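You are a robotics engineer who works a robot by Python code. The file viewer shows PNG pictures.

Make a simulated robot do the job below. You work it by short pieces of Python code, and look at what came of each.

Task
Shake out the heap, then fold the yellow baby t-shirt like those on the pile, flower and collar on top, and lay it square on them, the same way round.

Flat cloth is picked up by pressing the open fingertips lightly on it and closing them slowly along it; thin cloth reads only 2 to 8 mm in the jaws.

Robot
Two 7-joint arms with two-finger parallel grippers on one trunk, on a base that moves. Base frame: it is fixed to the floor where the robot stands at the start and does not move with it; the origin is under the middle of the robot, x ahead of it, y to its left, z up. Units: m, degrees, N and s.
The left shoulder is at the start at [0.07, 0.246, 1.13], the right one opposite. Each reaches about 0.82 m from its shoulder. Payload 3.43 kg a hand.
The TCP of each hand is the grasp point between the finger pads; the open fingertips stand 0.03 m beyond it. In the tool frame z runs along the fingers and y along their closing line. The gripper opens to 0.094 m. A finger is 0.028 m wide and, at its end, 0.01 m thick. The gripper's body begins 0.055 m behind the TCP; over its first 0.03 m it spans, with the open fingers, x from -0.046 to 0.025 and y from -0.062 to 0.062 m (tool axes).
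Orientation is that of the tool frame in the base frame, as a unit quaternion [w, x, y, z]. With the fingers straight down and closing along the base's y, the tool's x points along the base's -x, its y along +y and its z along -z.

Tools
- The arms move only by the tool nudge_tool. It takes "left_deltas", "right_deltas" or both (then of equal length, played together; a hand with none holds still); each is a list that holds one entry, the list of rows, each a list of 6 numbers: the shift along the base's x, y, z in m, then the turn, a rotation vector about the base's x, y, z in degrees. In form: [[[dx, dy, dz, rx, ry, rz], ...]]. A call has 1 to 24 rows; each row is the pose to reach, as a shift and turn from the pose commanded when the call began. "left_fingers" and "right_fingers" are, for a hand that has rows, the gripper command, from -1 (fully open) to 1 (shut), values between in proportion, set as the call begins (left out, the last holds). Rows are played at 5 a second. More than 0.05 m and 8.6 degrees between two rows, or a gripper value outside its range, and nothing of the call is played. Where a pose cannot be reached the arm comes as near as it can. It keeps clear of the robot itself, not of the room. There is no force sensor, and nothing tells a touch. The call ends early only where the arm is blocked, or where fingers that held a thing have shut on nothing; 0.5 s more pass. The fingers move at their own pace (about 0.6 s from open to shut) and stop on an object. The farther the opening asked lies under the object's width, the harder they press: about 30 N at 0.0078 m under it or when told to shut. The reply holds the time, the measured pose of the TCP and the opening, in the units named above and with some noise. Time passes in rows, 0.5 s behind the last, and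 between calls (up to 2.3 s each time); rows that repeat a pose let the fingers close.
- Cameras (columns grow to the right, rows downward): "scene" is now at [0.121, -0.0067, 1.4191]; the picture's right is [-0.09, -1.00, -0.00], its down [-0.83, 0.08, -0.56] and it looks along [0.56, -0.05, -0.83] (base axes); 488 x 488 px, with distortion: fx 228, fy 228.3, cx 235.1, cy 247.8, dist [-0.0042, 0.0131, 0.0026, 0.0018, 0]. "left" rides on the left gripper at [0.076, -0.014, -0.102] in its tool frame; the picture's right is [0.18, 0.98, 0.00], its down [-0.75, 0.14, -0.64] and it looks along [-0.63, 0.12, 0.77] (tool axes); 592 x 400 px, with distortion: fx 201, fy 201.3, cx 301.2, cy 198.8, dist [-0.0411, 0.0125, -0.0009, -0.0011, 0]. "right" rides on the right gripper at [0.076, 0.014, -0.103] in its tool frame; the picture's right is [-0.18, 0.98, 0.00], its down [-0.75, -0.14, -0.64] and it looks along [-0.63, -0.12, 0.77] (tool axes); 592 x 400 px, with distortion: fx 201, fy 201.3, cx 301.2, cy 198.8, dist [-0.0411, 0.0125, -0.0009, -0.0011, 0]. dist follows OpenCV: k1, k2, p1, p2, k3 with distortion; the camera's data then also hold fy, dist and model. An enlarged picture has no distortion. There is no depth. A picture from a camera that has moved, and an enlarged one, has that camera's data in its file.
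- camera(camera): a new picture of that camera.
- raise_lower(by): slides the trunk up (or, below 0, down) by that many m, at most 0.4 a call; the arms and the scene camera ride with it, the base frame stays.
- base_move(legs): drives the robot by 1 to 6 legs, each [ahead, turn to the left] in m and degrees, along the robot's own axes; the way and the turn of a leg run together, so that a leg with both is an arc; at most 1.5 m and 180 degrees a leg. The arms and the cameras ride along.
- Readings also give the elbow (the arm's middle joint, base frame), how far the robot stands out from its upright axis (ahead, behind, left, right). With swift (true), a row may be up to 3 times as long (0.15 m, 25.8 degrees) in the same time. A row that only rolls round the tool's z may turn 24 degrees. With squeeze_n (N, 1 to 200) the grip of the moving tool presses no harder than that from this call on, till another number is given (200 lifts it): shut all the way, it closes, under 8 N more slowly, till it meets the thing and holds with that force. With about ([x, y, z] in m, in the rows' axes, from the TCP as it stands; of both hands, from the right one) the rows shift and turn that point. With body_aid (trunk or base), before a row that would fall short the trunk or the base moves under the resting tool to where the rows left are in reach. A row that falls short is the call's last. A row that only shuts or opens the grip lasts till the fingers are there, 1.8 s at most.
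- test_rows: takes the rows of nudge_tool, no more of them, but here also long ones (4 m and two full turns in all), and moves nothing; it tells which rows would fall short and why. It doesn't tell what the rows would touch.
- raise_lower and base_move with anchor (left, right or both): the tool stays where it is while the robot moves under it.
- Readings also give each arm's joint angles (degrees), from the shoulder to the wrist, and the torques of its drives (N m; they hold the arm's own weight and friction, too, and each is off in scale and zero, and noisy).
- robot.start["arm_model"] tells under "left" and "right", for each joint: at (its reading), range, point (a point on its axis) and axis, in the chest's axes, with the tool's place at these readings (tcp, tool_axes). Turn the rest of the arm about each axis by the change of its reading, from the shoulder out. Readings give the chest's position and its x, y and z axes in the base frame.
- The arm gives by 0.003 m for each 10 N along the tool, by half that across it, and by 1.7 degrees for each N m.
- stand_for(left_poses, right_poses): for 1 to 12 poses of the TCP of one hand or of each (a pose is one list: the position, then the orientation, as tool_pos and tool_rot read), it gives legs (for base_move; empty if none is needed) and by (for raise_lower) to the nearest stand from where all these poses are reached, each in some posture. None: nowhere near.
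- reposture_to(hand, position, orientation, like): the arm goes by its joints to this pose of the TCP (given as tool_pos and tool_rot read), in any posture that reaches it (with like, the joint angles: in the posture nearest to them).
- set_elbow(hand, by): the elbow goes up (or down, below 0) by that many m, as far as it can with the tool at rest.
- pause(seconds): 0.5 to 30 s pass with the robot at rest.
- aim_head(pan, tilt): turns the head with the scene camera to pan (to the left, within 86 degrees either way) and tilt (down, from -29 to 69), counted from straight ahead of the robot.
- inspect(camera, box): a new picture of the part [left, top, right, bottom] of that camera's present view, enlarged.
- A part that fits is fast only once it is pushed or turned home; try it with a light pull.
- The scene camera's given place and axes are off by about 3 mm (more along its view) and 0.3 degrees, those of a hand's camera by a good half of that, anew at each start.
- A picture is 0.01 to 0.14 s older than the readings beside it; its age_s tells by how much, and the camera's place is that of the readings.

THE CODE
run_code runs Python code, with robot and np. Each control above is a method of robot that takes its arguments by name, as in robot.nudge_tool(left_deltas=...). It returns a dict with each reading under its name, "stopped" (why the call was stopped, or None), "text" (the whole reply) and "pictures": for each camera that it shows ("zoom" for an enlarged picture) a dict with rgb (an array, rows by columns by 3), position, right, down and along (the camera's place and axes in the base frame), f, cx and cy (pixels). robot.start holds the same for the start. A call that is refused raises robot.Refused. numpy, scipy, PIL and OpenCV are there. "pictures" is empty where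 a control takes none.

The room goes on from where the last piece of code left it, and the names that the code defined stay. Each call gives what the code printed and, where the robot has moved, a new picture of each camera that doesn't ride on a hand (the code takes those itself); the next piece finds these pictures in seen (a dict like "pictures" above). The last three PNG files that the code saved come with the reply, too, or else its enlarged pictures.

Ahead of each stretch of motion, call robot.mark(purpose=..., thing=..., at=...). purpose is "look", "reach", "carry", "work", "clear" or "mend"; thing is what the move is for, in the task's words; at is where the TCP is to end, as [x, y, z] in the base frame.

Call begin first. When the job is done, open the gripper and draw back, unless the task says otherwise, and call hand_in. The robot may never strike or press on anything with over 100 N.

Request:
begin()

```text
The code runs in /workdir/runs/start0.
t: 0.0
left_tool_pos: [0.4953, 0.229, 1.052]
left_tool_rot: [0.0, 0.0, 1.0, -0.001]
left_grip_width: 0.094
left_joint angles: [151.7, 30.9, 27.7, 102.1, -18.5, -81.3, 55.5]
left_joint torques: [14.25, -3.59, 3.95, -5.87, -0.05, 0.33, -0.08]
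left_elbow: [0.214, 0.383, 1.343]
right_tool_pos: [0.3379, -0.1219, 1.0362]
right_tool_rot: [-0.001, 0.003, 1.0, 0.002]
right_grip_width: 0.094
right_joint angles: [150.5, 39.6, 51.4, 132.0, -27.9, -81.7, 92.9]
right_joint torques: [8.94, -1.03, 4.56, -5.2, 0.0, -0.13, -0.09]
right_elbow: [0.203, -0.413, 1.328]
trunk travel left (down, up): [-0.71, 0.13]
robot x, y, heading: [-0.0019, -0.0001, 0.2]
stands out: [0.56, 0.27, 0.46, 0.49]
chest position: [0.0002, -0.0001, 1.1302]
chest axes: [[1.0, 0.0, -0.0002], [0.0, 1.0, 0.0001], [0.0002, -0.0001, 1.0]]
head pan, tilt: [-5.3, 56.0]
at 0 s; pictures: scene
```

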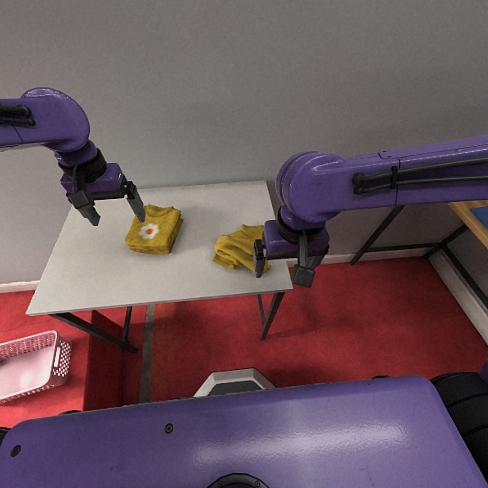

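```python
from PIL import Image
import cv2, json
def sv(p,name):
    Image.fromarray(p['rgb']).save(name)
print({k:(v if k not in('pictures','arm_model','text') else '') for k,v in robot.start.items()})
print(robot.start['arm_model'])
s0=robot.start['pictures']['scene']
print({k:v for k,v in s0.items() if k!='rgb'})
z1=robot.inspect(camera='scene',box=[110,180,210,280])['pictures']['zoom']
z2=robot.inspect(camera='scene',box=[195,195,295,295])['pictures']['zoom']
L0=robot.camera(camera='left')['pictures']['left']
R0=robot.camera(camera='right')['pictures']['right']
sv(z1,'z1.png');sv(z2,'z2.png')
Image.fromarray(np.vstack([L0['rgb'],R0['rgb']])).save('h.png')
print({k:v for k,v in z1.items() if k!='rgb'},z1['rgb'].shape)
print({k:v for k,v in L0.items() if k!='rgb'})
```

```text
{'stopped': None, 'text': '', 't': 0.0, 'left_tool_pos': [0.4953, 0.229, 1.052], 'left_tool_rot': [0.0, 0.0, 1.0, -0.001], 'left_grip_width': 0.094, 'left_joint angles': [151.7, 30.9, 27.7, 102.1, -18.5, -81.3, 55.5], 'left_joint torques': [14.25, -3.59, 3.95, -5.87, -0.05, 0.33, -0.08], 'left_elbow': [0.214, 0.383, 1.343], 'right_tool_pos': [0.3379, -0.1219, 1.0362], 'right_tool_rot': [-0.001, 0.003, 1.0, 0.002], 'right_grip_width': 0.094, 'right_joint angles': [150.5, 39.6, 51.4, 132.0, -27.9, -81.7, 92.9], 'right_joint torques': [8.94, -1.03, 4.56, -5.2, 0.0, -0.13, -0.09], 'right_elbow': [0.203, -0.413, 1.328], 'trunk travel left (down, up)': [-0.71, 0.13], 'robot x, y, heading': [-0.0019, -0.0001, 0.2], 'stands out': [0.56, 0.27, 0.46, 0.49], 'chest position': [0.0002, -0.0001, 1.1302], 'chest axes': [[1.0, 0.0, -0.0002], [0.0, 1.0, 0.0001], [0.0002, -0.0001, 1.0]], 'head pan, tilt': [-5.3, 56.0], 'pictures': '', 'arm_model': ''}
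{'left': {'at': [151.73, 30.92, 27.7, 102.09, -18.49, -81.32, 55.54], 'range': [[-66.0, 170.0], [-23.0, 147.0], [-147.0, 147.0], [2.0, 144.0], [-164.0, 164.0], [-164.0, 164.0], [-172.0, 172.0]], 'point': [[0.0698, 0.1772, 0.0001], [0.0698, 0.2464, 0.0001], [0.1051, 0.291, 0.0657], [0.2139, 0.3833, 0.2126], [0.3155, 0.3425, 0.1945], [0.4948, 0.2293, 0.1121], [0.4948, 0.2293, 0.0571]], 'axis': [[0.0, -1.0, 0.0001], [-0.8808, 0.0, 0.4734], [-0.4061, -0.5139, -0.7556], [0.1941, 0.7595, -0.6209], [-0.7881, 0.4976, 0.3623], [-0.714, -0.4899, 0.5002], [-0.0006, 0.0011, 1.0]], 'slides': [False, False, False, False, False, False, False], 'tcp': [0.4949, 0.2291, -0.0779], 'tool_axes': [[-1.0, -0.0006, -0.0006], [-0.0006, 1.0, -0.0011], [0.0006, -0.0011, -1.0]]}, 'right': {'at': [150.47, 39.56, 51.39, 132.04, -27.89, -81.67, 92.9], 'range': [[-66.0, 170.0], [-23.0, 147.0], [-147.0, 147.0], [2.0, 144.0], [-164.0, 164.0], [-164.0, 164.0], [-172.0, 172.0]], 'point': [[0.0698, -0.177, 0.0001], [0.0698, -0.2462, 0.0001], [0.1028, -0.3015, 0.0584], [0.2031, -0.4127, 0.1981], [0.2626, -0.3212, 0.1773], [0.3379, -0.1225, 0.0963], [0.3378, -0.1223, 0.0413]], 'axis': [[0.0, -1.0, 0.0001], [0.8702, 0.0, -0.4926], [0.3798, -0.6368, 0.671], [-0.4843, 0.4811, 0.7308], [0.331, 0.8739, -0.356], [0.8642, 0.0407, -0.5014], [-0.0016, 0.0038, -1.0]], 'slides': [False, False, False, False, False, False, False], 'tcp': [0.3376, -0.1218, -0.0937], 'tool_axes': [[-1.0, 0.0058, 0.0017], [0.0058, 1.0, 0.0038], [-0.0016, 0.0038, -1.0]]}}
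{'position': array([ 0.121 , -0.0067,  1.4191]), 'right': array([-9.200e-02, -9.958e-01, -1.000e-04]), 'down': array([-0.8259,  0.0763, -0.5587]), 'along': array([ 0.5563, -0.0513, -0.8294]), 'f': 228.0, 'cx': 235.1, 'cy': 247.8, 'fy': 228.3, 'dist': array([-0.0042,  0.0131,  0.0026,  0.0018,  0.    ]), 'model': 'radial', 'age_s': 0.136}
{'position': array([ 0.121 , -0.0067,  1.4191]), 'right': array([-9.200e-02, -9.958e-01, -1.000e-04]), 'down': array([-0.8259,  0.0763, -0.5587]), 'along': array([ 0.5563, -0.0513, -0.8294]), 'f': 1105.9, 'cx': 609.6, 'cy': 331.2, 'age_s': 0.136} (488, 488, 3)
{'position': array([0.4194, 0.2147, 1.1544]), 'right': array([-0.1834,  0.983 , -0.0012]), 'down': array([0.7525, 0.1411, 0.6434]), 'along': array([ 0.6326,  0.1171, -0.7656]), 'f': 201.0, 'cx': 301.2, 'cy': 198.8, 'fy': 201.3, 'dist': array([-0.0411,  0.0125, -0.0009, -0.0011,  0.    ]), 'model': 'radial', 'age_s': 0.108}
at 0 s; pictures: z1.png, z2.png, h.png
```

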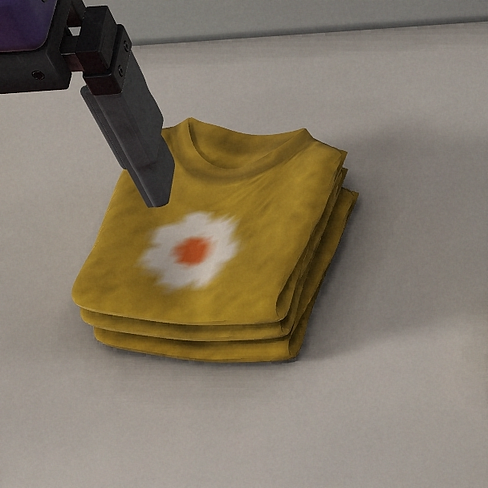

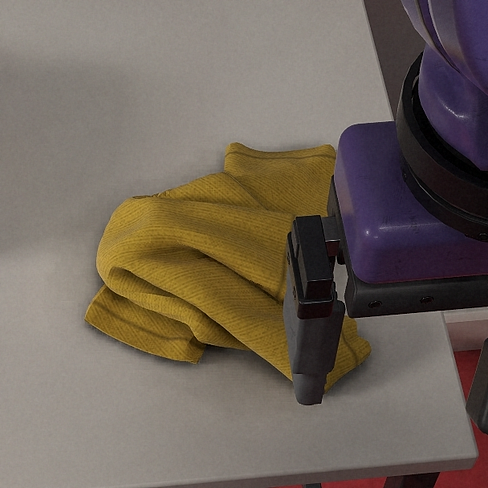

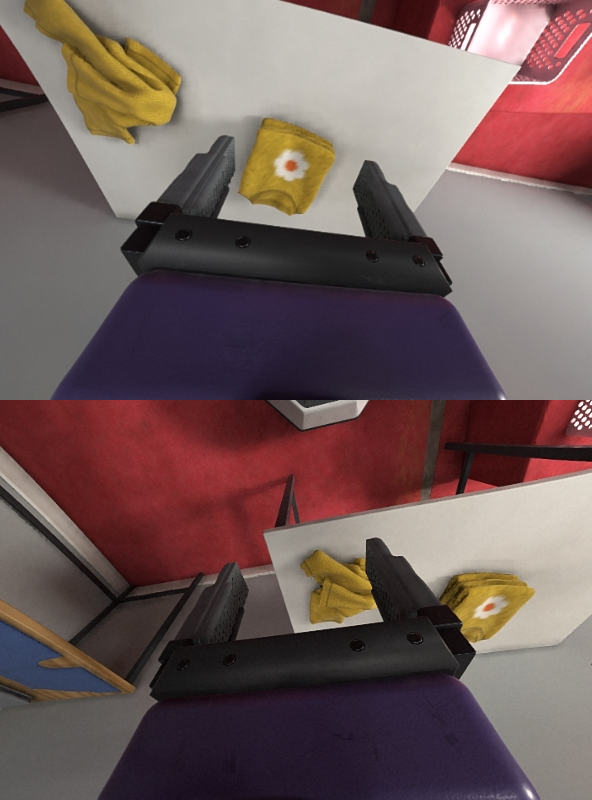

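```python
def ray(p,u,v):
    K=np.array([[p['f'],0,p['cx']],[0,p.get('fy',p['f']),p['cy']],[0,0,1.]])
    d=np.array(p.get('dist',np.zeros(5)),float)
    xy=cv2.undistortPoints(np.array([[[u,v]]],float),K,d)[0,0]
    r=xy[0]*np.array(p['right'])+xy[1]*np.array(p['down'])+np.array(p['along'])
    return np.array(p['position']),r/np.linalg.norm(r)
def onz(p,u,v,z):
    o,r=ray(p,u,v); return o+r*(z-o[2])/r[2]
def proj(p,X):
    X=np.atleast_2d(np.array(X,float))-p['position']
    Xc=np.stack([X@p['right'],X@p['down'],X@p['along']],1)
    K=np.array([[p['f'],0,p['cx']],[0,p.get('fy',p['f']),p['cy']],[0,0,1.]])
    d=np.array(p.get('dist',np.zeros(5)),float)
    return cv2.projectPoints(Xc,np.zeros(3),np.zeros(3),K,d)[0][:,0]
def tri(*obs):
    A=np.zeros((3,3));b=np.zeros(3);rs=[]
    for p,u,v in obs:
        o,r=ray(p,u,v);M=np.eye(3)-np.outer(r,r);A+=M;b+=M@o;rs.append((o,M))
    X=np.linalg.solve(A,b)
    return X,[round(float(np.linalg.norm(M@(X-o))),4) for o,M in rs]
def insp(c,box): return robot.inspect(camera=c,box=box)['pictures']['zoom']
def ortho(p,z,x0,x1,y0,y1,res=0.001,grid=0.05):
    # top view: up=+x, left=+y
    xs=np.arange(x1,x0,-res);ys=np.arange(y1,y0,-res)
    X,Y=np.meshgrid(xs,ys,indexing='ij')
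    P=np.stack([X.ravel(),Y.ravel(),np.full(X.size,z)],1)
    uv=proj(p,P).reshape(X.shape+(2,)).astype(np.float32)
    im=cv2.remap(p['rgb'],uv[...,0],uv[...,1],cv2.INTER_CUBIC)
    im=np.ascontiguousarray(im)
    if grid:
        ov=im.copy()
        for x in np.arange(np.ceil(x0/grid)*grid,x1,grid):
            r=int(round((x1-x)/res));cv2.line(ov,(0,r),(im.shape[1],r),(0,90,255),1);cv2.putText(im,'%.2f'%x,(2,r-2),0,0.38,(0,0,255),1);cv2.putText(ov,'%.2f'%x,(2,r-2),0,0.38,(0,0,255),1)
        for y in np.arange(np.ceil(y0/grid)*grid,y1,grid):
            c=int(round((y1-y)/res));cv2.line(ov,(c,0),(c,im.shape[0]),(0,90,255),1);cv2.putText(im,'%.2f'%y,(c+2,12),0,0.38,(0,0,255),1);cv2.putText(ov,'%.2f'%y,(c+2,12),0,0.38,(0,0,255),1)
        im=cv2.addWeighted(im,0.7,ov,0.3,0)
    return im
zl1=insp('left',[225,105,350,230]); zl2=insp('left',[10,0,200,190]); zr=insp('right',[280,130,400,250])
sv(zl1,'a.png');sv(zl2,'b.png');sv(zr,'c.png')
print(zl1['rgb'].shape)
print('flower',tri((z1,191,251),(L0,291,165),(R0,488,207)))
print('near right corner',tri((s0,293,288),(R0,264,132)))
print('far right corner',tri((s0,266,180),(L0,117,217)))
print('near left corner',tri((s0,26,313),(L0,520,67)))
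```

```text
(399, 592, 3)
flower (array([0.60939251, 0.23081129, 0.83225684]), [0.0034, 0.0001, 0.0033])
near right corner (array([ 0.36647583, -0.1873963 ,  0.83586354]), [0.0023, 0.0023])
far right corner (array([ 0.88693837, -0.20919786,  0.77703543]), [0.0009, 0.0009])
near left corner (array([0.39212433, 0.57964032, 0.76440471]), [0.0017, 0.0017])
at 0 s; pictures: a.png, b.png, c.png
```

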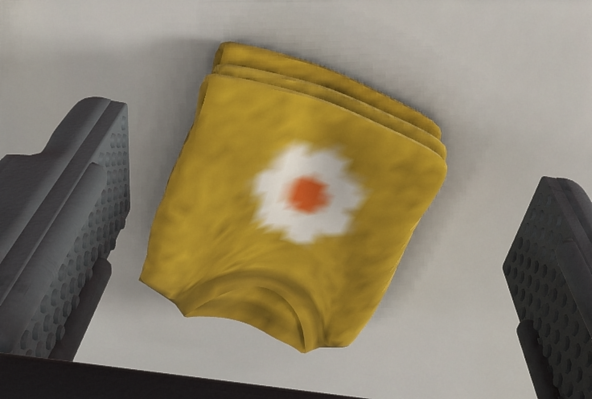

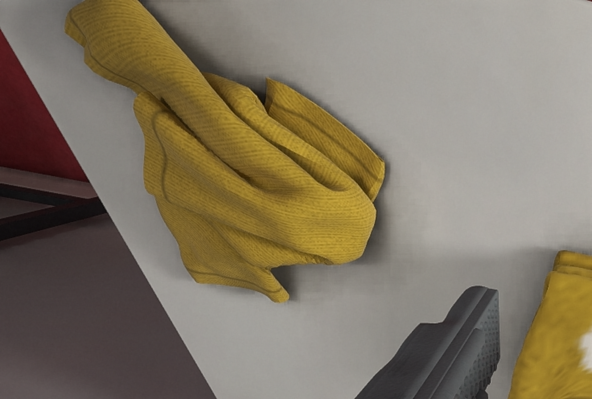

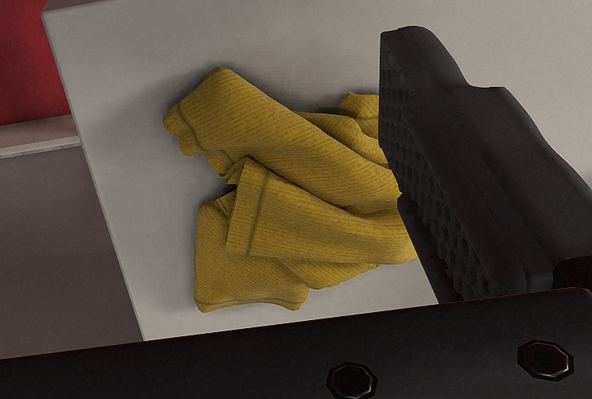

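```python
a=insp('scene',[5,285,55,335]); b=insp('left',[490,40,550,100]); c=insp('scene',[245,160,295,210]); d=insp('left',[85,185,145,245])
e=insp('scene',[265,260,315,310]); f=insp('right',[235,105,295,165])
for n,(p,q) in zip('abc',[(a,b),(c,d),(e,f)]):
    im=np.zeros((488,488+592,3),np.uint8); im[:,:488]=p['rgb']; im[:q['rgb'].shape[0],488:488+q['rgb'].shape[1]]=q['rgb']
    Image.fromarray(im).save(n+'.png'); print(q['rgb'].shape)
```

```text
(399, 592, 3)
(399, 592, 3)
(399, 592, 3)
at 0 s; pictures: a.png, b.png, c.png
```

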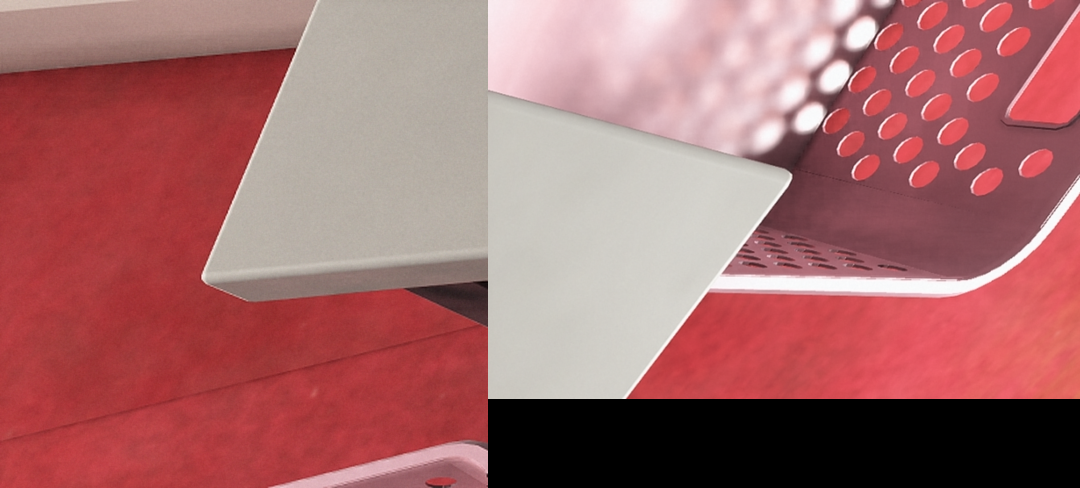

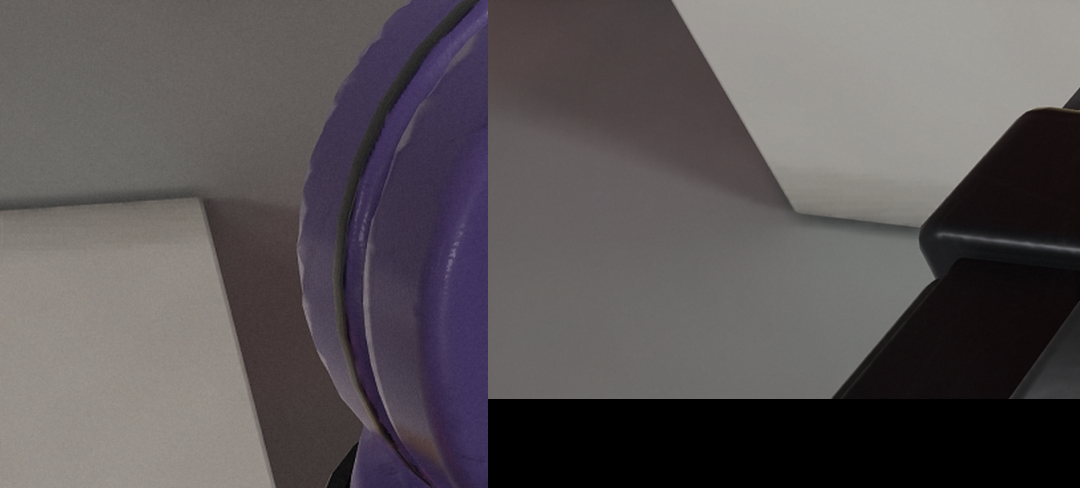

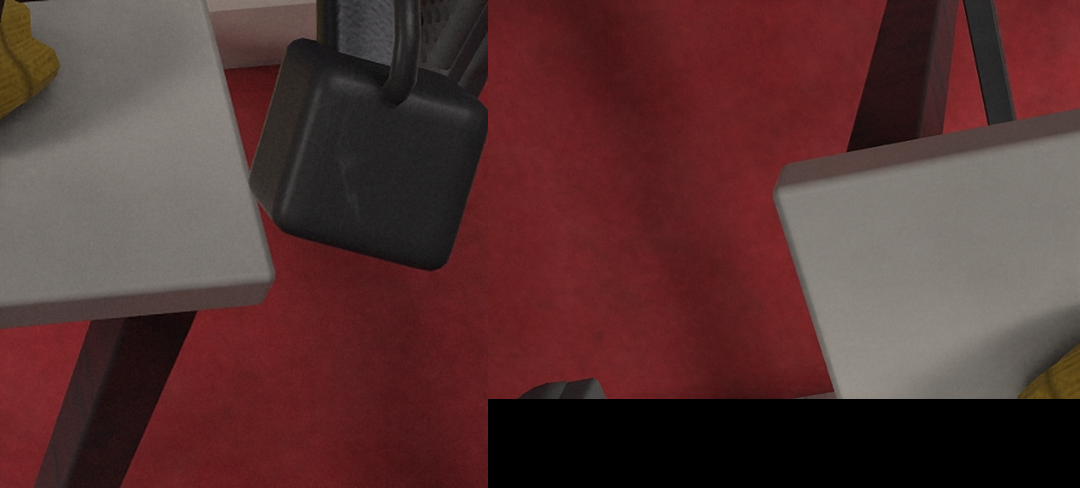

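```python
print(tri((a,204,275),(b,790-488,179)))
print(tri((c,201,199),(d,795-488,210)))
print(tri((e,273,277),(f,777-488,194)))
# pile features
print('flower',tri((z1,191,251),(zl1,308,194)))
print('top near right',tri((z1,279,320),(zl1,207,77)))
print('top near left',tri((z1,73,298),(zl1,446,167)))
print('top far right',tri((z1,346,152),(zl1,139,281)))
print('collar r',tri((z1,305,129),(zl1,185,316)))
print('collar l',tri((z1,190,118),(zl1,305,352)))
print('bottom near right',tri((z1,293,359),(zl1,221,43)))
print('heap sleeve',tri((z2,85,318),(zl2,385,164)), tri((z2,198,362),(zl2,267,79)))
print('heap far',tri((z2,228,146),(zl2,287,300)))
for pp,uv in [(a,(204,275)),(c,(201,199)),(e,(273,277))]:
    print([onz(pp,*uv,z).round(3) for z in (0.77,0.78)])
```

```text
(array([0.39183172, 0.581028  , 0.76347041]), [0.0021, 0.0021])
(array([ 0.88154568, -0.20608955,  0.78032075]), [0.0013, 0.0013])
(array([ 0.38654296, -0.20212644,  0.78634947]), [0.0032, 0.0032])
flower (array([0.61049154, 0.23229298, 0.8285684 ]), [0.0019, 0.0019])
top near right (array([0.55356355, 0.17021872, 0.82163844]), [0.003, 0.003])
top near left (array([0.58431973, 0.30969911, 0.8188242 ]), [0.0014, 0.0014])
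top far right (array([0.69639495, 0.13277181, 0.82571473]), [0.0026, 0.0026])
collar r (array([0.7203588 , 0.16350771, 0.82754804]), [0.0024, 0.0024])
collar l (array([0.73915217, 0.24920073, 0.82788312]), [0.0023, 0.0023])
bottom near right (array([0.55031335, 0.17105052, 0.77847268]), [0.0026, 0.0026])
heap sleeve (array([0.50903422, 0.03177022, 0.78046456]), [0.0009, 0.0009]) (array([ 0.47001908, -0.04059027,  0.77865729]), [0.0011, 0.0011])
heap far (array([ 0.64115402, -0.07825028,  0.7881938 ]), [0.0002, 0.0002])
[array([0.388, 0.572, 0.77 ]), array([0.384, 0.563, 0.78 ])]
[array([ 0.892, -0.209,  0.77 ]), array([ 0.88 , -0.206,  0.78 ])]
[array([ 0.391, -0.21 ,  0.77 ]), array([ 0.387, -0.206,  0.78 ])]
at 0 s; pictures: none, as the robot has not moved
```

```python
hs=insp('scene',[208,213,278,283]); hl=insp('left',[50,25,190,150]); hr=insp('right',[295,143,385,228])
def big(p,n,s=2,gain=1.5):
    im=cv2.resize(p['rgb'],None,fx=s,fy=s,interpolation=cv2.INTER_CUBIC).astype(float)*gain
    Image.fromarray(np.clip(im,0,255).astype(np.uint8)).save(n)
big(hs,'a.png');big(hl,'b.png');big(hr,'c.png')
for uv in [(210,373),(255,368),(195,393),(275,388)]:
    print(uv,[onz(s0,*uv,z).round(3) for z in (0.2,0.3,0.4)])
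print('legs',onz(s0,263,338,0),onz(s0,135,351,0),onz(s0,125,340,0))
```

```text
(210, 373) [array([0.245, 0.101, 0.2  ]), array([0.235, 0.092, 0.3  ]), array([0.225, 0.083, 0.4  ])]
(255, 368) [array([ 0.246, -0.113,  0.2  ]), array([ 0.236, -0.104,  0.3  ]), array([ 0.226, -0.095,  0.4  ])]
(195, 393) [array([0.172, 0.171, 0.2  ]), array([0.168, 0.156, 0.3  ]), array([0.164, 0.142, 0.4  ])]
(275, 388) [array([ 0.159, -0.192,  0.2  ]), array([ 0.156, -0.176,  0.3  ]), array([ 0.152, -0.161,  0.4  ])]
legs [ 0.4182942  -0.19945289  0.        ] [0.41590292 0.54525526 0.        ] [0.48216944 0.61334834 0.        ]
at 0 s; pictures: a.png, b.png, c.png
```

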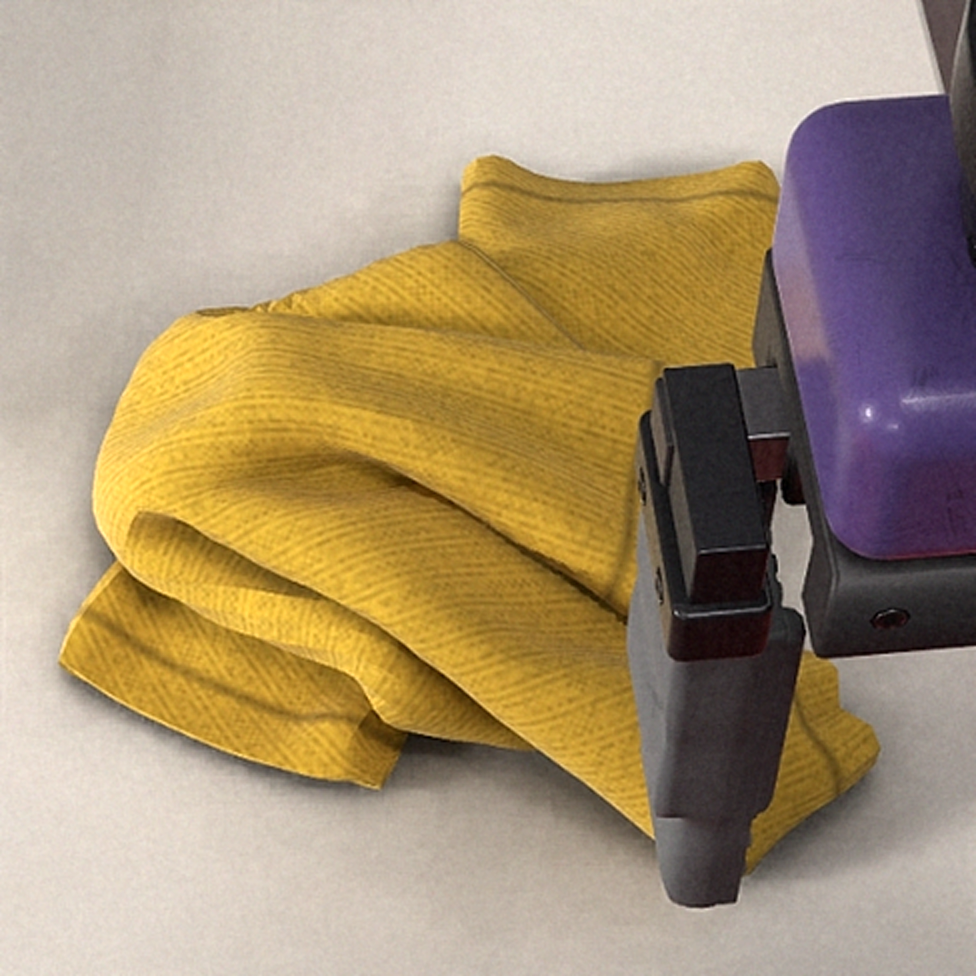

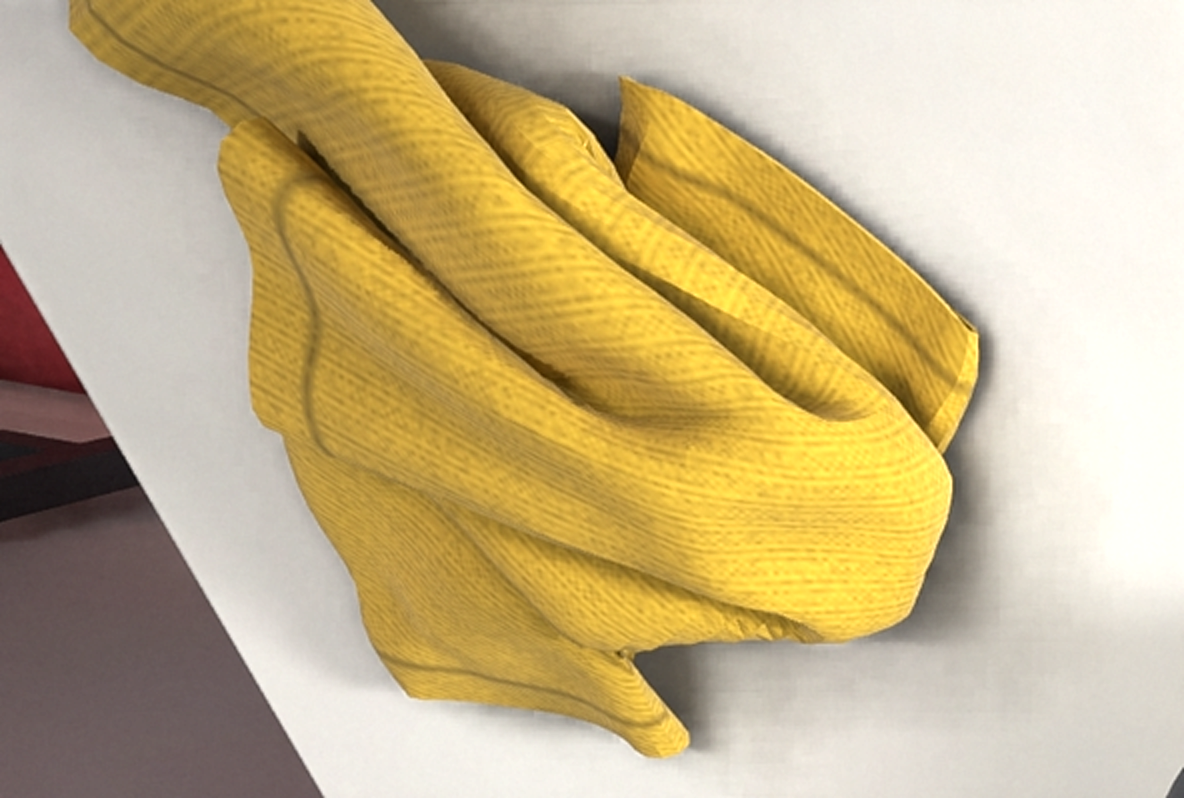

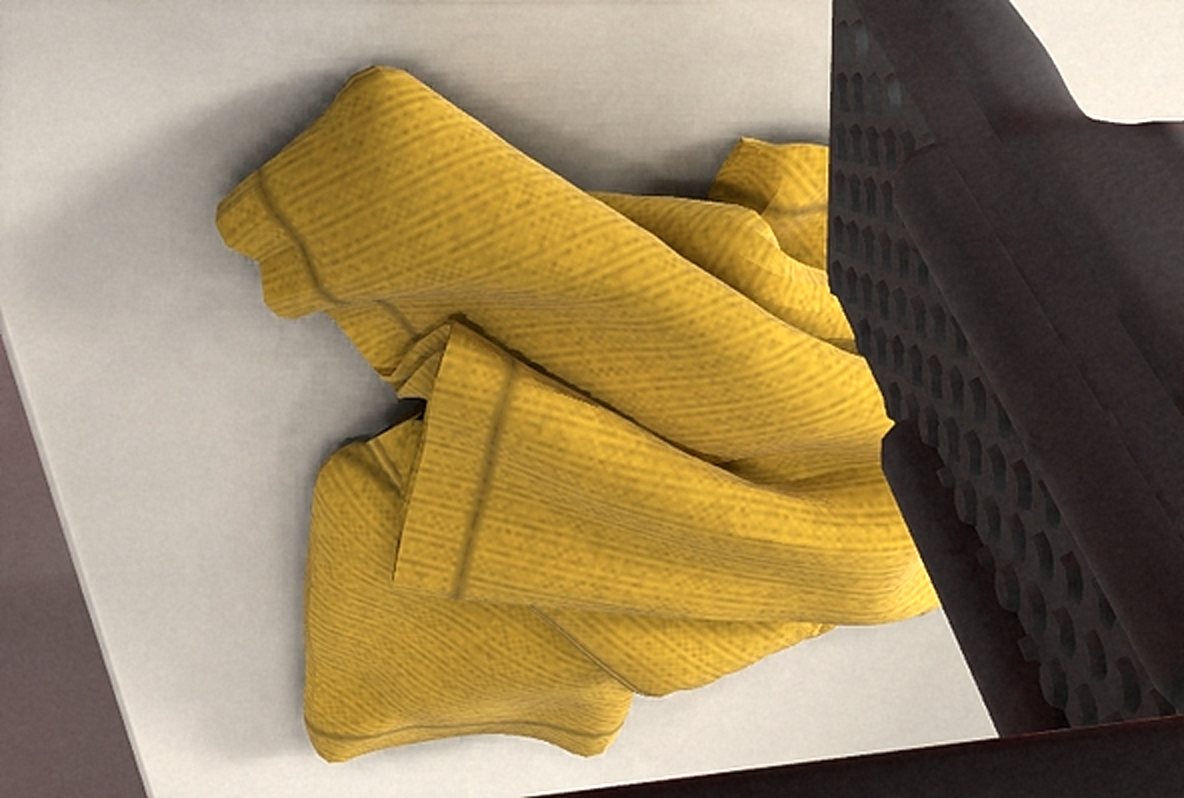

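```python
from scipy.spatial.transform import Rotation as Ro, Slerp
def q2R(q): return Ro.from_quat([q[1],q[2],q[3],q[0]])
def R2q(R):
    x,y,z,w=R.as_quat(); return [float(w),float(x),float(y),float(z)]
DOWN=Ro.from_matrix(np.array([[-1,0,0],[0,1,0],[0,0,-1.]]))
def ori(yaw=0,pitch=0,roll=0):
    # yaw about z; pitch>0: fingertips lean ahead (+x before yaw); roll>0: fingertips lean to +y
    return Ro.from_euler('z',yaw,degrees=True)*Ro.from_euler('y',-pitch,degrees=True)*Ro.from_euler('x',roll,degrees=True)*DOWN
def P(p,R): return [float(v) for v in p]+R2q(R)
print(robot.stand_for(left_poses=[P([0.76,0.06,0.805],ori(0)),P([0.43,-0.15,0.805],ori(0)),P([0.73,0.27,0.86],ori(-13)),P([0.5,0.18,1.15],ori(0))],
 right_poses=[P([0.73,-0.17,0.805],ori(0)),P([0.44,0.14,0.805],ori(0)),P([0.70,0.15,0.86],ori(-13)),P([0.5,-0.2,1.15],ori(0))])['text'])
print(tri((hr,396/2,582/2),(hl,255/2,415/2)))
print('far sleeve',tri((hr,328/2,760/2),(hl,412/2,696/2),(hs,765/2,163/2)),tri((hr,602/2,755/2),(hl,680/2,752/2),(hs,485/2,157/2)))
print('near sleeve',tri((hs,60/2,662/2),(hl,977/2,333/2)),tri((hs,378/2,788/2),(hl,623/2,77/2),(hr,745/2,139/2)))
c1=insp('right',[305,178,335,208]); big(c1,'a.png',2,1.8)
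sv({'rgb':ortho(L0,0.785,0.38,0.80,-0.23,0.36,0.0006)},'b.png')
```

```text
legs: None
by: None
(array([ 0.54841753, -0.12296149,  0.82067783]), [0.0006, 0.0006])
far sleeve (array([ 0.63675791, -0.15255949,  0.78835164]), [0.0015, 0.0011, 0.0023]) (array([ 0.642134  , -0.07942655,  0.79172336]), [0.0032, 0.0022, 0.003])
near sleeve (array([0.50774506, 0.03179835, 0.78088814]), [0.0012, 0.0012]) (array([ 0.46829723, -0.03708029,  0.78418991]), [0.0034, 0.0012, 0.0025])
at 0 s; pictures: scene, a.png, b.png
```

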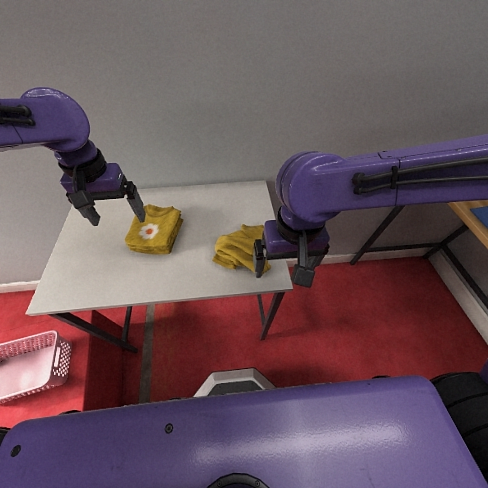

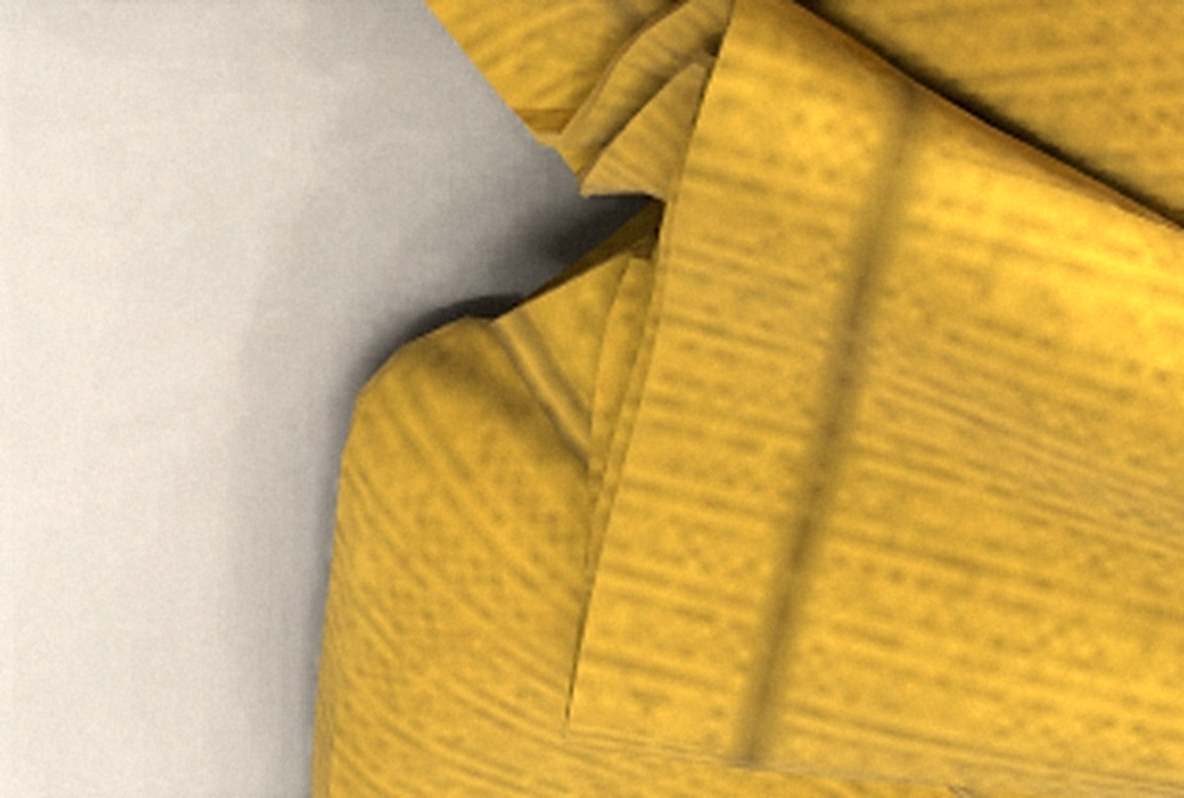

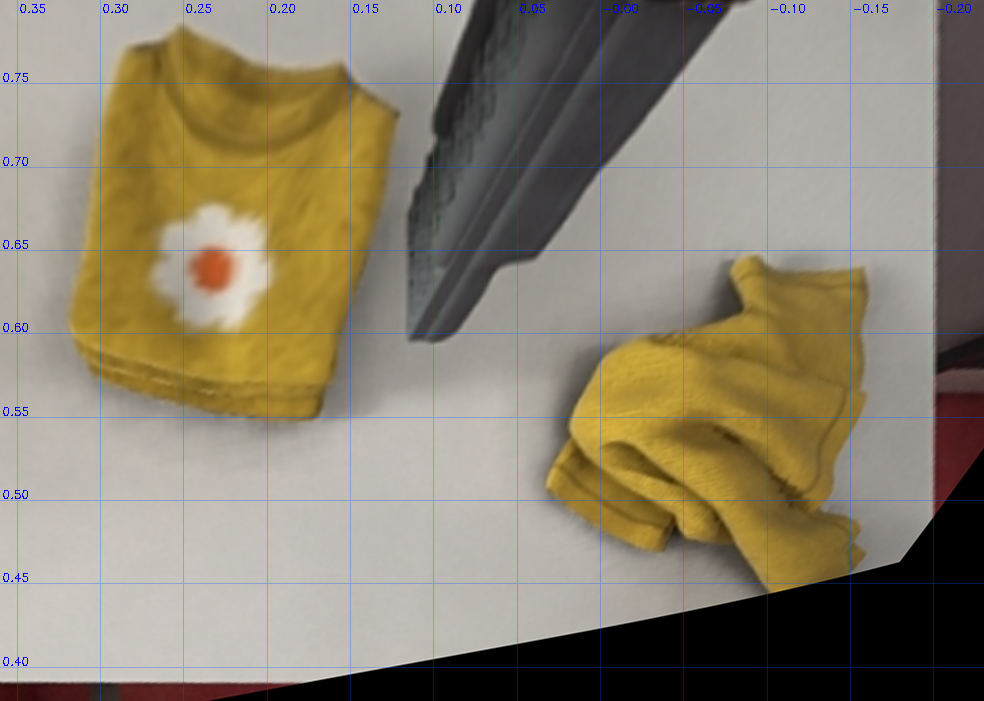

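```python
from scipy.optimize import least_squares
AM=robot.start['arm_model']
def fk(h,q):
    m=AM[h]; R=np.eye(3); t=np.zeros(3); pts=[]
    for i in range(7):
        a=np.array(m['axis'][i]);a=a/np.linalg.norm(a);p=np.array(m['point'][i])
        pts.append(R@p+t)
        Ri=Ro.from_rotvec(a*np.radians(q[i]-m['at'][i])).as_matrix()
        t=R@(p-Ri@p)+t; R=R@Ri
    return R@np.array(m['tcp'])+t, R@np.array(m['tool_axes']).T, np.array(pts)
def ik(h,p,Rw,chest,q0=None,yaw=0):
    m=AM[h]; lo,hi=np.array(m['range']).T
    Rc=Ro.from_euler('z',yaw,degrees=True).as_matrix()
    pc=Rc.T@(np.array(p)-chest); Rt=Rc.T@Rw.as_matrix()
    q0=np.array(m['at'] if q0 is None else q0,float)
    def res(q):
        a,b,_=fk(h,q)
        return np.r_[(a-pc)*1000,Ro.from_matrix(b@Rt.T).as_rotvec()*200,(q-q0)*0.005]
    s=least_squares(res,np.clip(q0,lo+3,hi-3),bounds=(lo+2,hi-2))
    return s.x,np.linalg.norm(s.fun[:3]),np.degrees(np.linalg.norm(s.fun[3:6])/200)
for ch in ([0.14,0,1.13],[0.14,0,1.2]):
  print(ch)
  for h,p,R in [('left',[0.76,0.06,0.805],ori(0)),('left',[0.76,0.06,0.805],ori(0,15)),('left',[0.43,-0.15,0.805],ori(0)),('left',[0.73,0.27,0.86],ori(-13)),('left',[0.5,0.18,1.15],ori(0)),('left',[0.6,0.18,1.15],ori(0,45)),
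   ('right',[0.73,-0.17,0.805],ori(0)),('right',[0.44,0.14,0.805],ori(0)),('right',[0.70,0.15,0.86],ori(-13)),('right',[0.70,0.15,0.86],ori(-13,15)),('right',[0.5,-0.2,1.15],ori(0))]:
    q,e,a=ik(h,p,R,np.array(ch)); print(h,p,q.round(0),round(e,1),round(a,1),(fk(h,q)[2][3]+ch).round(2))
```

```text
[0.14, 0, 1.13]
left [0.76, 0.06, 0.805] [ 98.  -5.  33.  47. -19. -70.  51.] 0.0 0.0 [0.5  0.2  1.15]
left [0.76, 0.06, 0.805] [108.  -5.  27.  67. -37. -43.  60.] 0.0 0.0 [0.49 0.21 1.19]
left [0.43, -0.15, 0.805] [107. -21.  58.  93. -56. -61. 120.] 0.0 0.0 [0.46 0.12 1.19]
left [0.73, 0.27, 0.86] [116.  27.  30.  77. -32. -65.  28.] 0.0 0.0 [0.46 0.36 1.22]
left [0.5, 0.18, 1.15] [ 168.   44.   44.  120.   -7. -103.   84.] 0.0 0.0 [0.28 0.43 1.34]
left [0.6, 0.18, 1.15] [168.  49.  42. 133. -69. -71.  94.] 0.0 0.0 [0.27 0.45 1.33]
right [0.73, -0.17, 0.805] [101.  21.  47.  71. -45. -68.  57.] 0.0 0.0 [ 0.49 -0.33  1.16]
right [0.44, 0.14, 0.805] [111. -21.  55.  94. -53. -57. 116.] 0.0 0.0 [ 0.46 -0.12  1.21]
right [0.7, 0.15, 0.86] [ 81. -21.  90.  32. -68. -98.  97.] 10.4 2.8 [ 0.47 -0.11  1.09]
right [0.7, 0.15, 0.86] [ 82. -21.  84.  40. -80. -94. 105.] 0.0 0.0 [ 0.47 -0.11  1.09]
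right [0.5, -0.2, 1.15] [ 165.   50.   47.  121.   -9. -109.   88.] 0.0 0.0 [ 0.28 -0.45  1.32]
[0.14, 0, 1.2]
left [0.76, 0.06, 0.805] [ 85.  -9.  31.  32. -20. -69.  47.] 0.0 0.0 [0.49 0.19 1.15]
left [0.76, 0.06, 0.805] [ 97.  -8.  24.  58. -39. -39.  58.] 0.0 0.0 [0.5  0.19 1.21]
left [0.43, -0.15, 0.805] [ 92. -21.  54.  86. -68. -63. 122.] 0.0 0.0 [0.47 0.12 1.19]
left [0.73, 0.27, 0.86] [107.  25.  30.  71. -34. -58.  26.] 0.0 0.0 [0.48 0.35 1.25]
left [0.5, 0.18, 1.15] [168.  41.  35. 128. -17. -86.  76.] 0.0 0.0 [0.28 0.42 1.42]
left [0.6, 0.18, 1.15] [163.  48.  36. 139. -85. -65. 104.] 0.0 0.0 [0.29 0.45 1.39]
right [0.73, -0.17, 0.805] [ 92.  17.  46.  63. -48. -62.  53.] 0.0 0.0 [ 0.49 -0.31  1.19]
right [0.44, 0.14, 0.805] [ 95. -21.  52.  87. -66. -59. 119.] 0.0 0.0 [ 0.47 -0.12  1.2 ]
right [0.7, 0.15, 0.86] [ 73. -21.  90.  30. -78. -89.  92.] 16.5 4.3 [ 0.46 -0.11  1.12]
right [0.7, 0.15, 0.86] [ 70. -21.  90.  37. -96. -88. 101.] 5.9 1.5 [ 0.45 -0.11  1.11]
right [0.5, -0.2, 1.15] [159.  53.  44. 129. -23. -98.  87.] 0.0 0.0 [ 0.3  -0.47  1.37]
at 0 s; pictures: none, as the robot has not moved
```

```python
CMD={}; LAST={}
def sync(r):
    LAST.update(r)
    for h in('left','right'):
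        CMD[h]=(np.array(r[h+'_tool_pos'],float),q2R(r[h+'_tool_rot']))
def show(r):
    LAST.update(r)
    print('t',r.get('t'),'stopped',r['stopped'])
    for h in('left','right'):
        R=q2R(r[h+'_tool_rot']); e=(R*DOWN.inv()).as_euler('ZYX',degrees=True)
        print(h,r[h+'_tool_pos'],'ypr',np.round([e[0],-e[1],e[2]],1),'w',r[h+'_grip_width'],'err',(np.array(r[h+'_tool_pos'])-CMD[h][0]).round(4),'q',r[h+'_joint angles'],'tq',r[h+'_joint torques'])
robot.mark(purpose='reach',thing='yellow baby t-shirt (heap)',at=[0.478,-0.122,1.036])
r=robot.base_move(legs=[[0.14,0]]); print(r['text']); sync(r)
```

```text
t: 2.0
left_tool_pos: [0.6352, 0.2291, 1.0525]
left_tool_rot: [0.001, 0.0, 1.0, -0.001]
left_grip_width: 0.094
left_joint angles: [151.7, 30.9, 27.7, 102.1, -18.5, -81.3, 55.5]
left_joint torques: [14.53, -3.2, 4.01, -5.87, -0.21, 0.42, -0.12]
left_elbow: [0.355, 0.383, 1.343]
right_tool_pos: [0.4779, -0.1218, 1.0367]
right_tool_rot: [-0.001, 0.003, 1.0, 0.002]
right_grip_width: 0.094
right_joint angles: [150.5, 39.6, 51.4, 132.0, -27.9, -81.7, 92.9]
right_joint torques: [8.61, -0.95, 4.28, -5.06, -0.08, -0.1, -0.05]
right_elbow: [0.344, -0.413, 1.328]
trunk travel left (down, up): [-0.71, 0.13]
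robot x, y, heading: [0.1397, 0.0014, -0.2]
stands out: [0.55, 0.27, 0.46, 0.49]
chest position: [0.1401, 0.0, 1.1302]
chest axes: [[1.0, 0.0, 0.0009], [0.0, 1.0, 0.0], [-0.0009, 0.0, 1.0]]
head pan, tilt: [-5.3, 56.0]
at 2 s; pictures: scene
```

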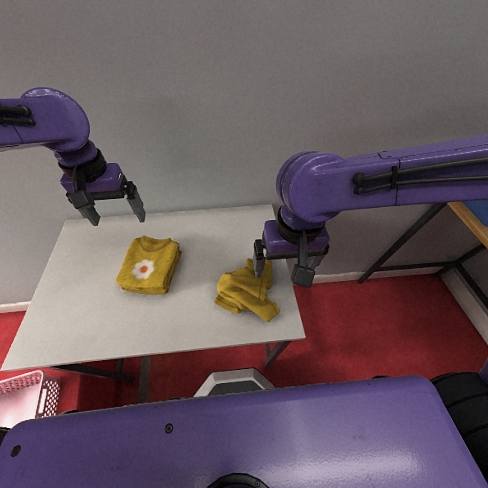

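```python
s1=seen['scene']
p1=insp('scene',[105,220,195,310]); h1=insp('scene',[205,248,290,333])
L1=robot.camera(camera='left')['pictures']['left'];R1=robot.camera(camera='right')['pictures']['right']
big(p1,'a.png',2,1.3);big(h1,'b.png',2,1.4)
Image.fromarray(np.vstack([L1['rgb'],R1['rgb']])).save('h.png')
```

```text
at 2 s; pictures: a.png, b.png, h.png
```

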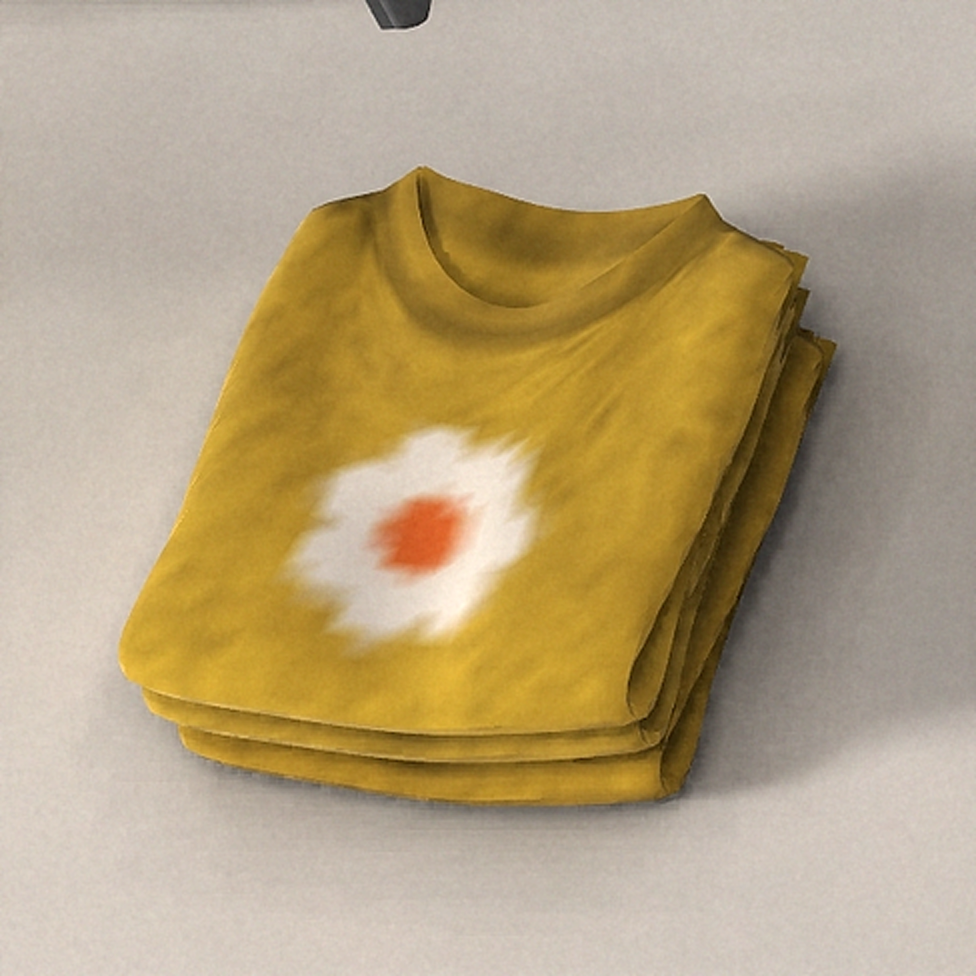

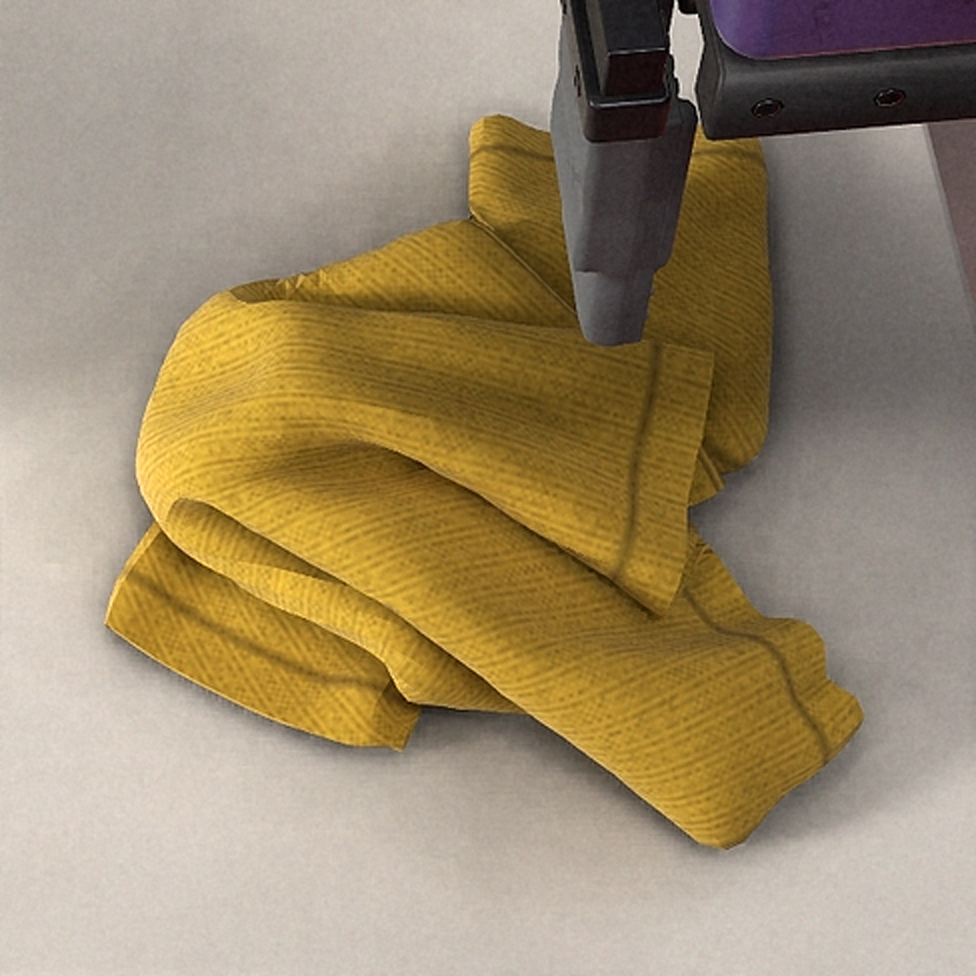

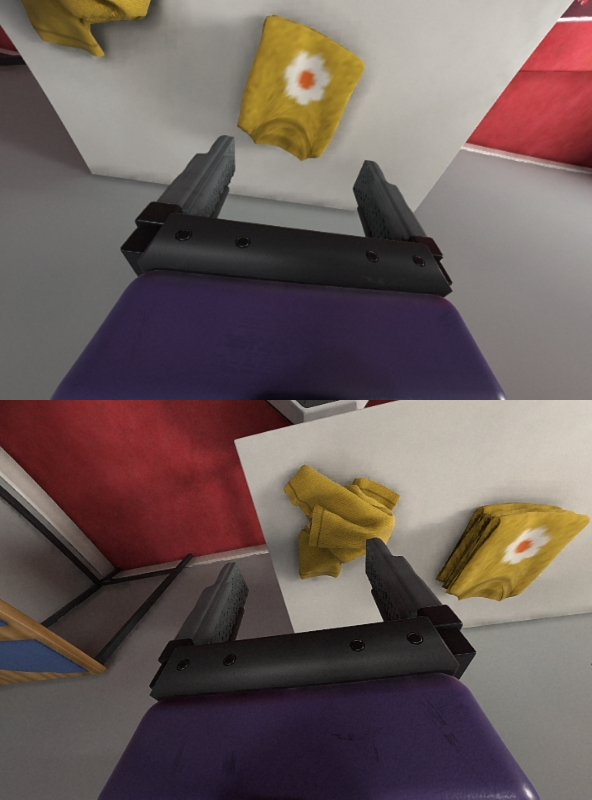

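```python
hr1=insp('right',[275,55,410,190]); pl1=insp('left',[225,5,385,165])
big(hr1,'a.png',2,1.5);big(pl1,'b.png',2,1.3)
```

```text
at 2 s; pictures: a.png, b.png
```

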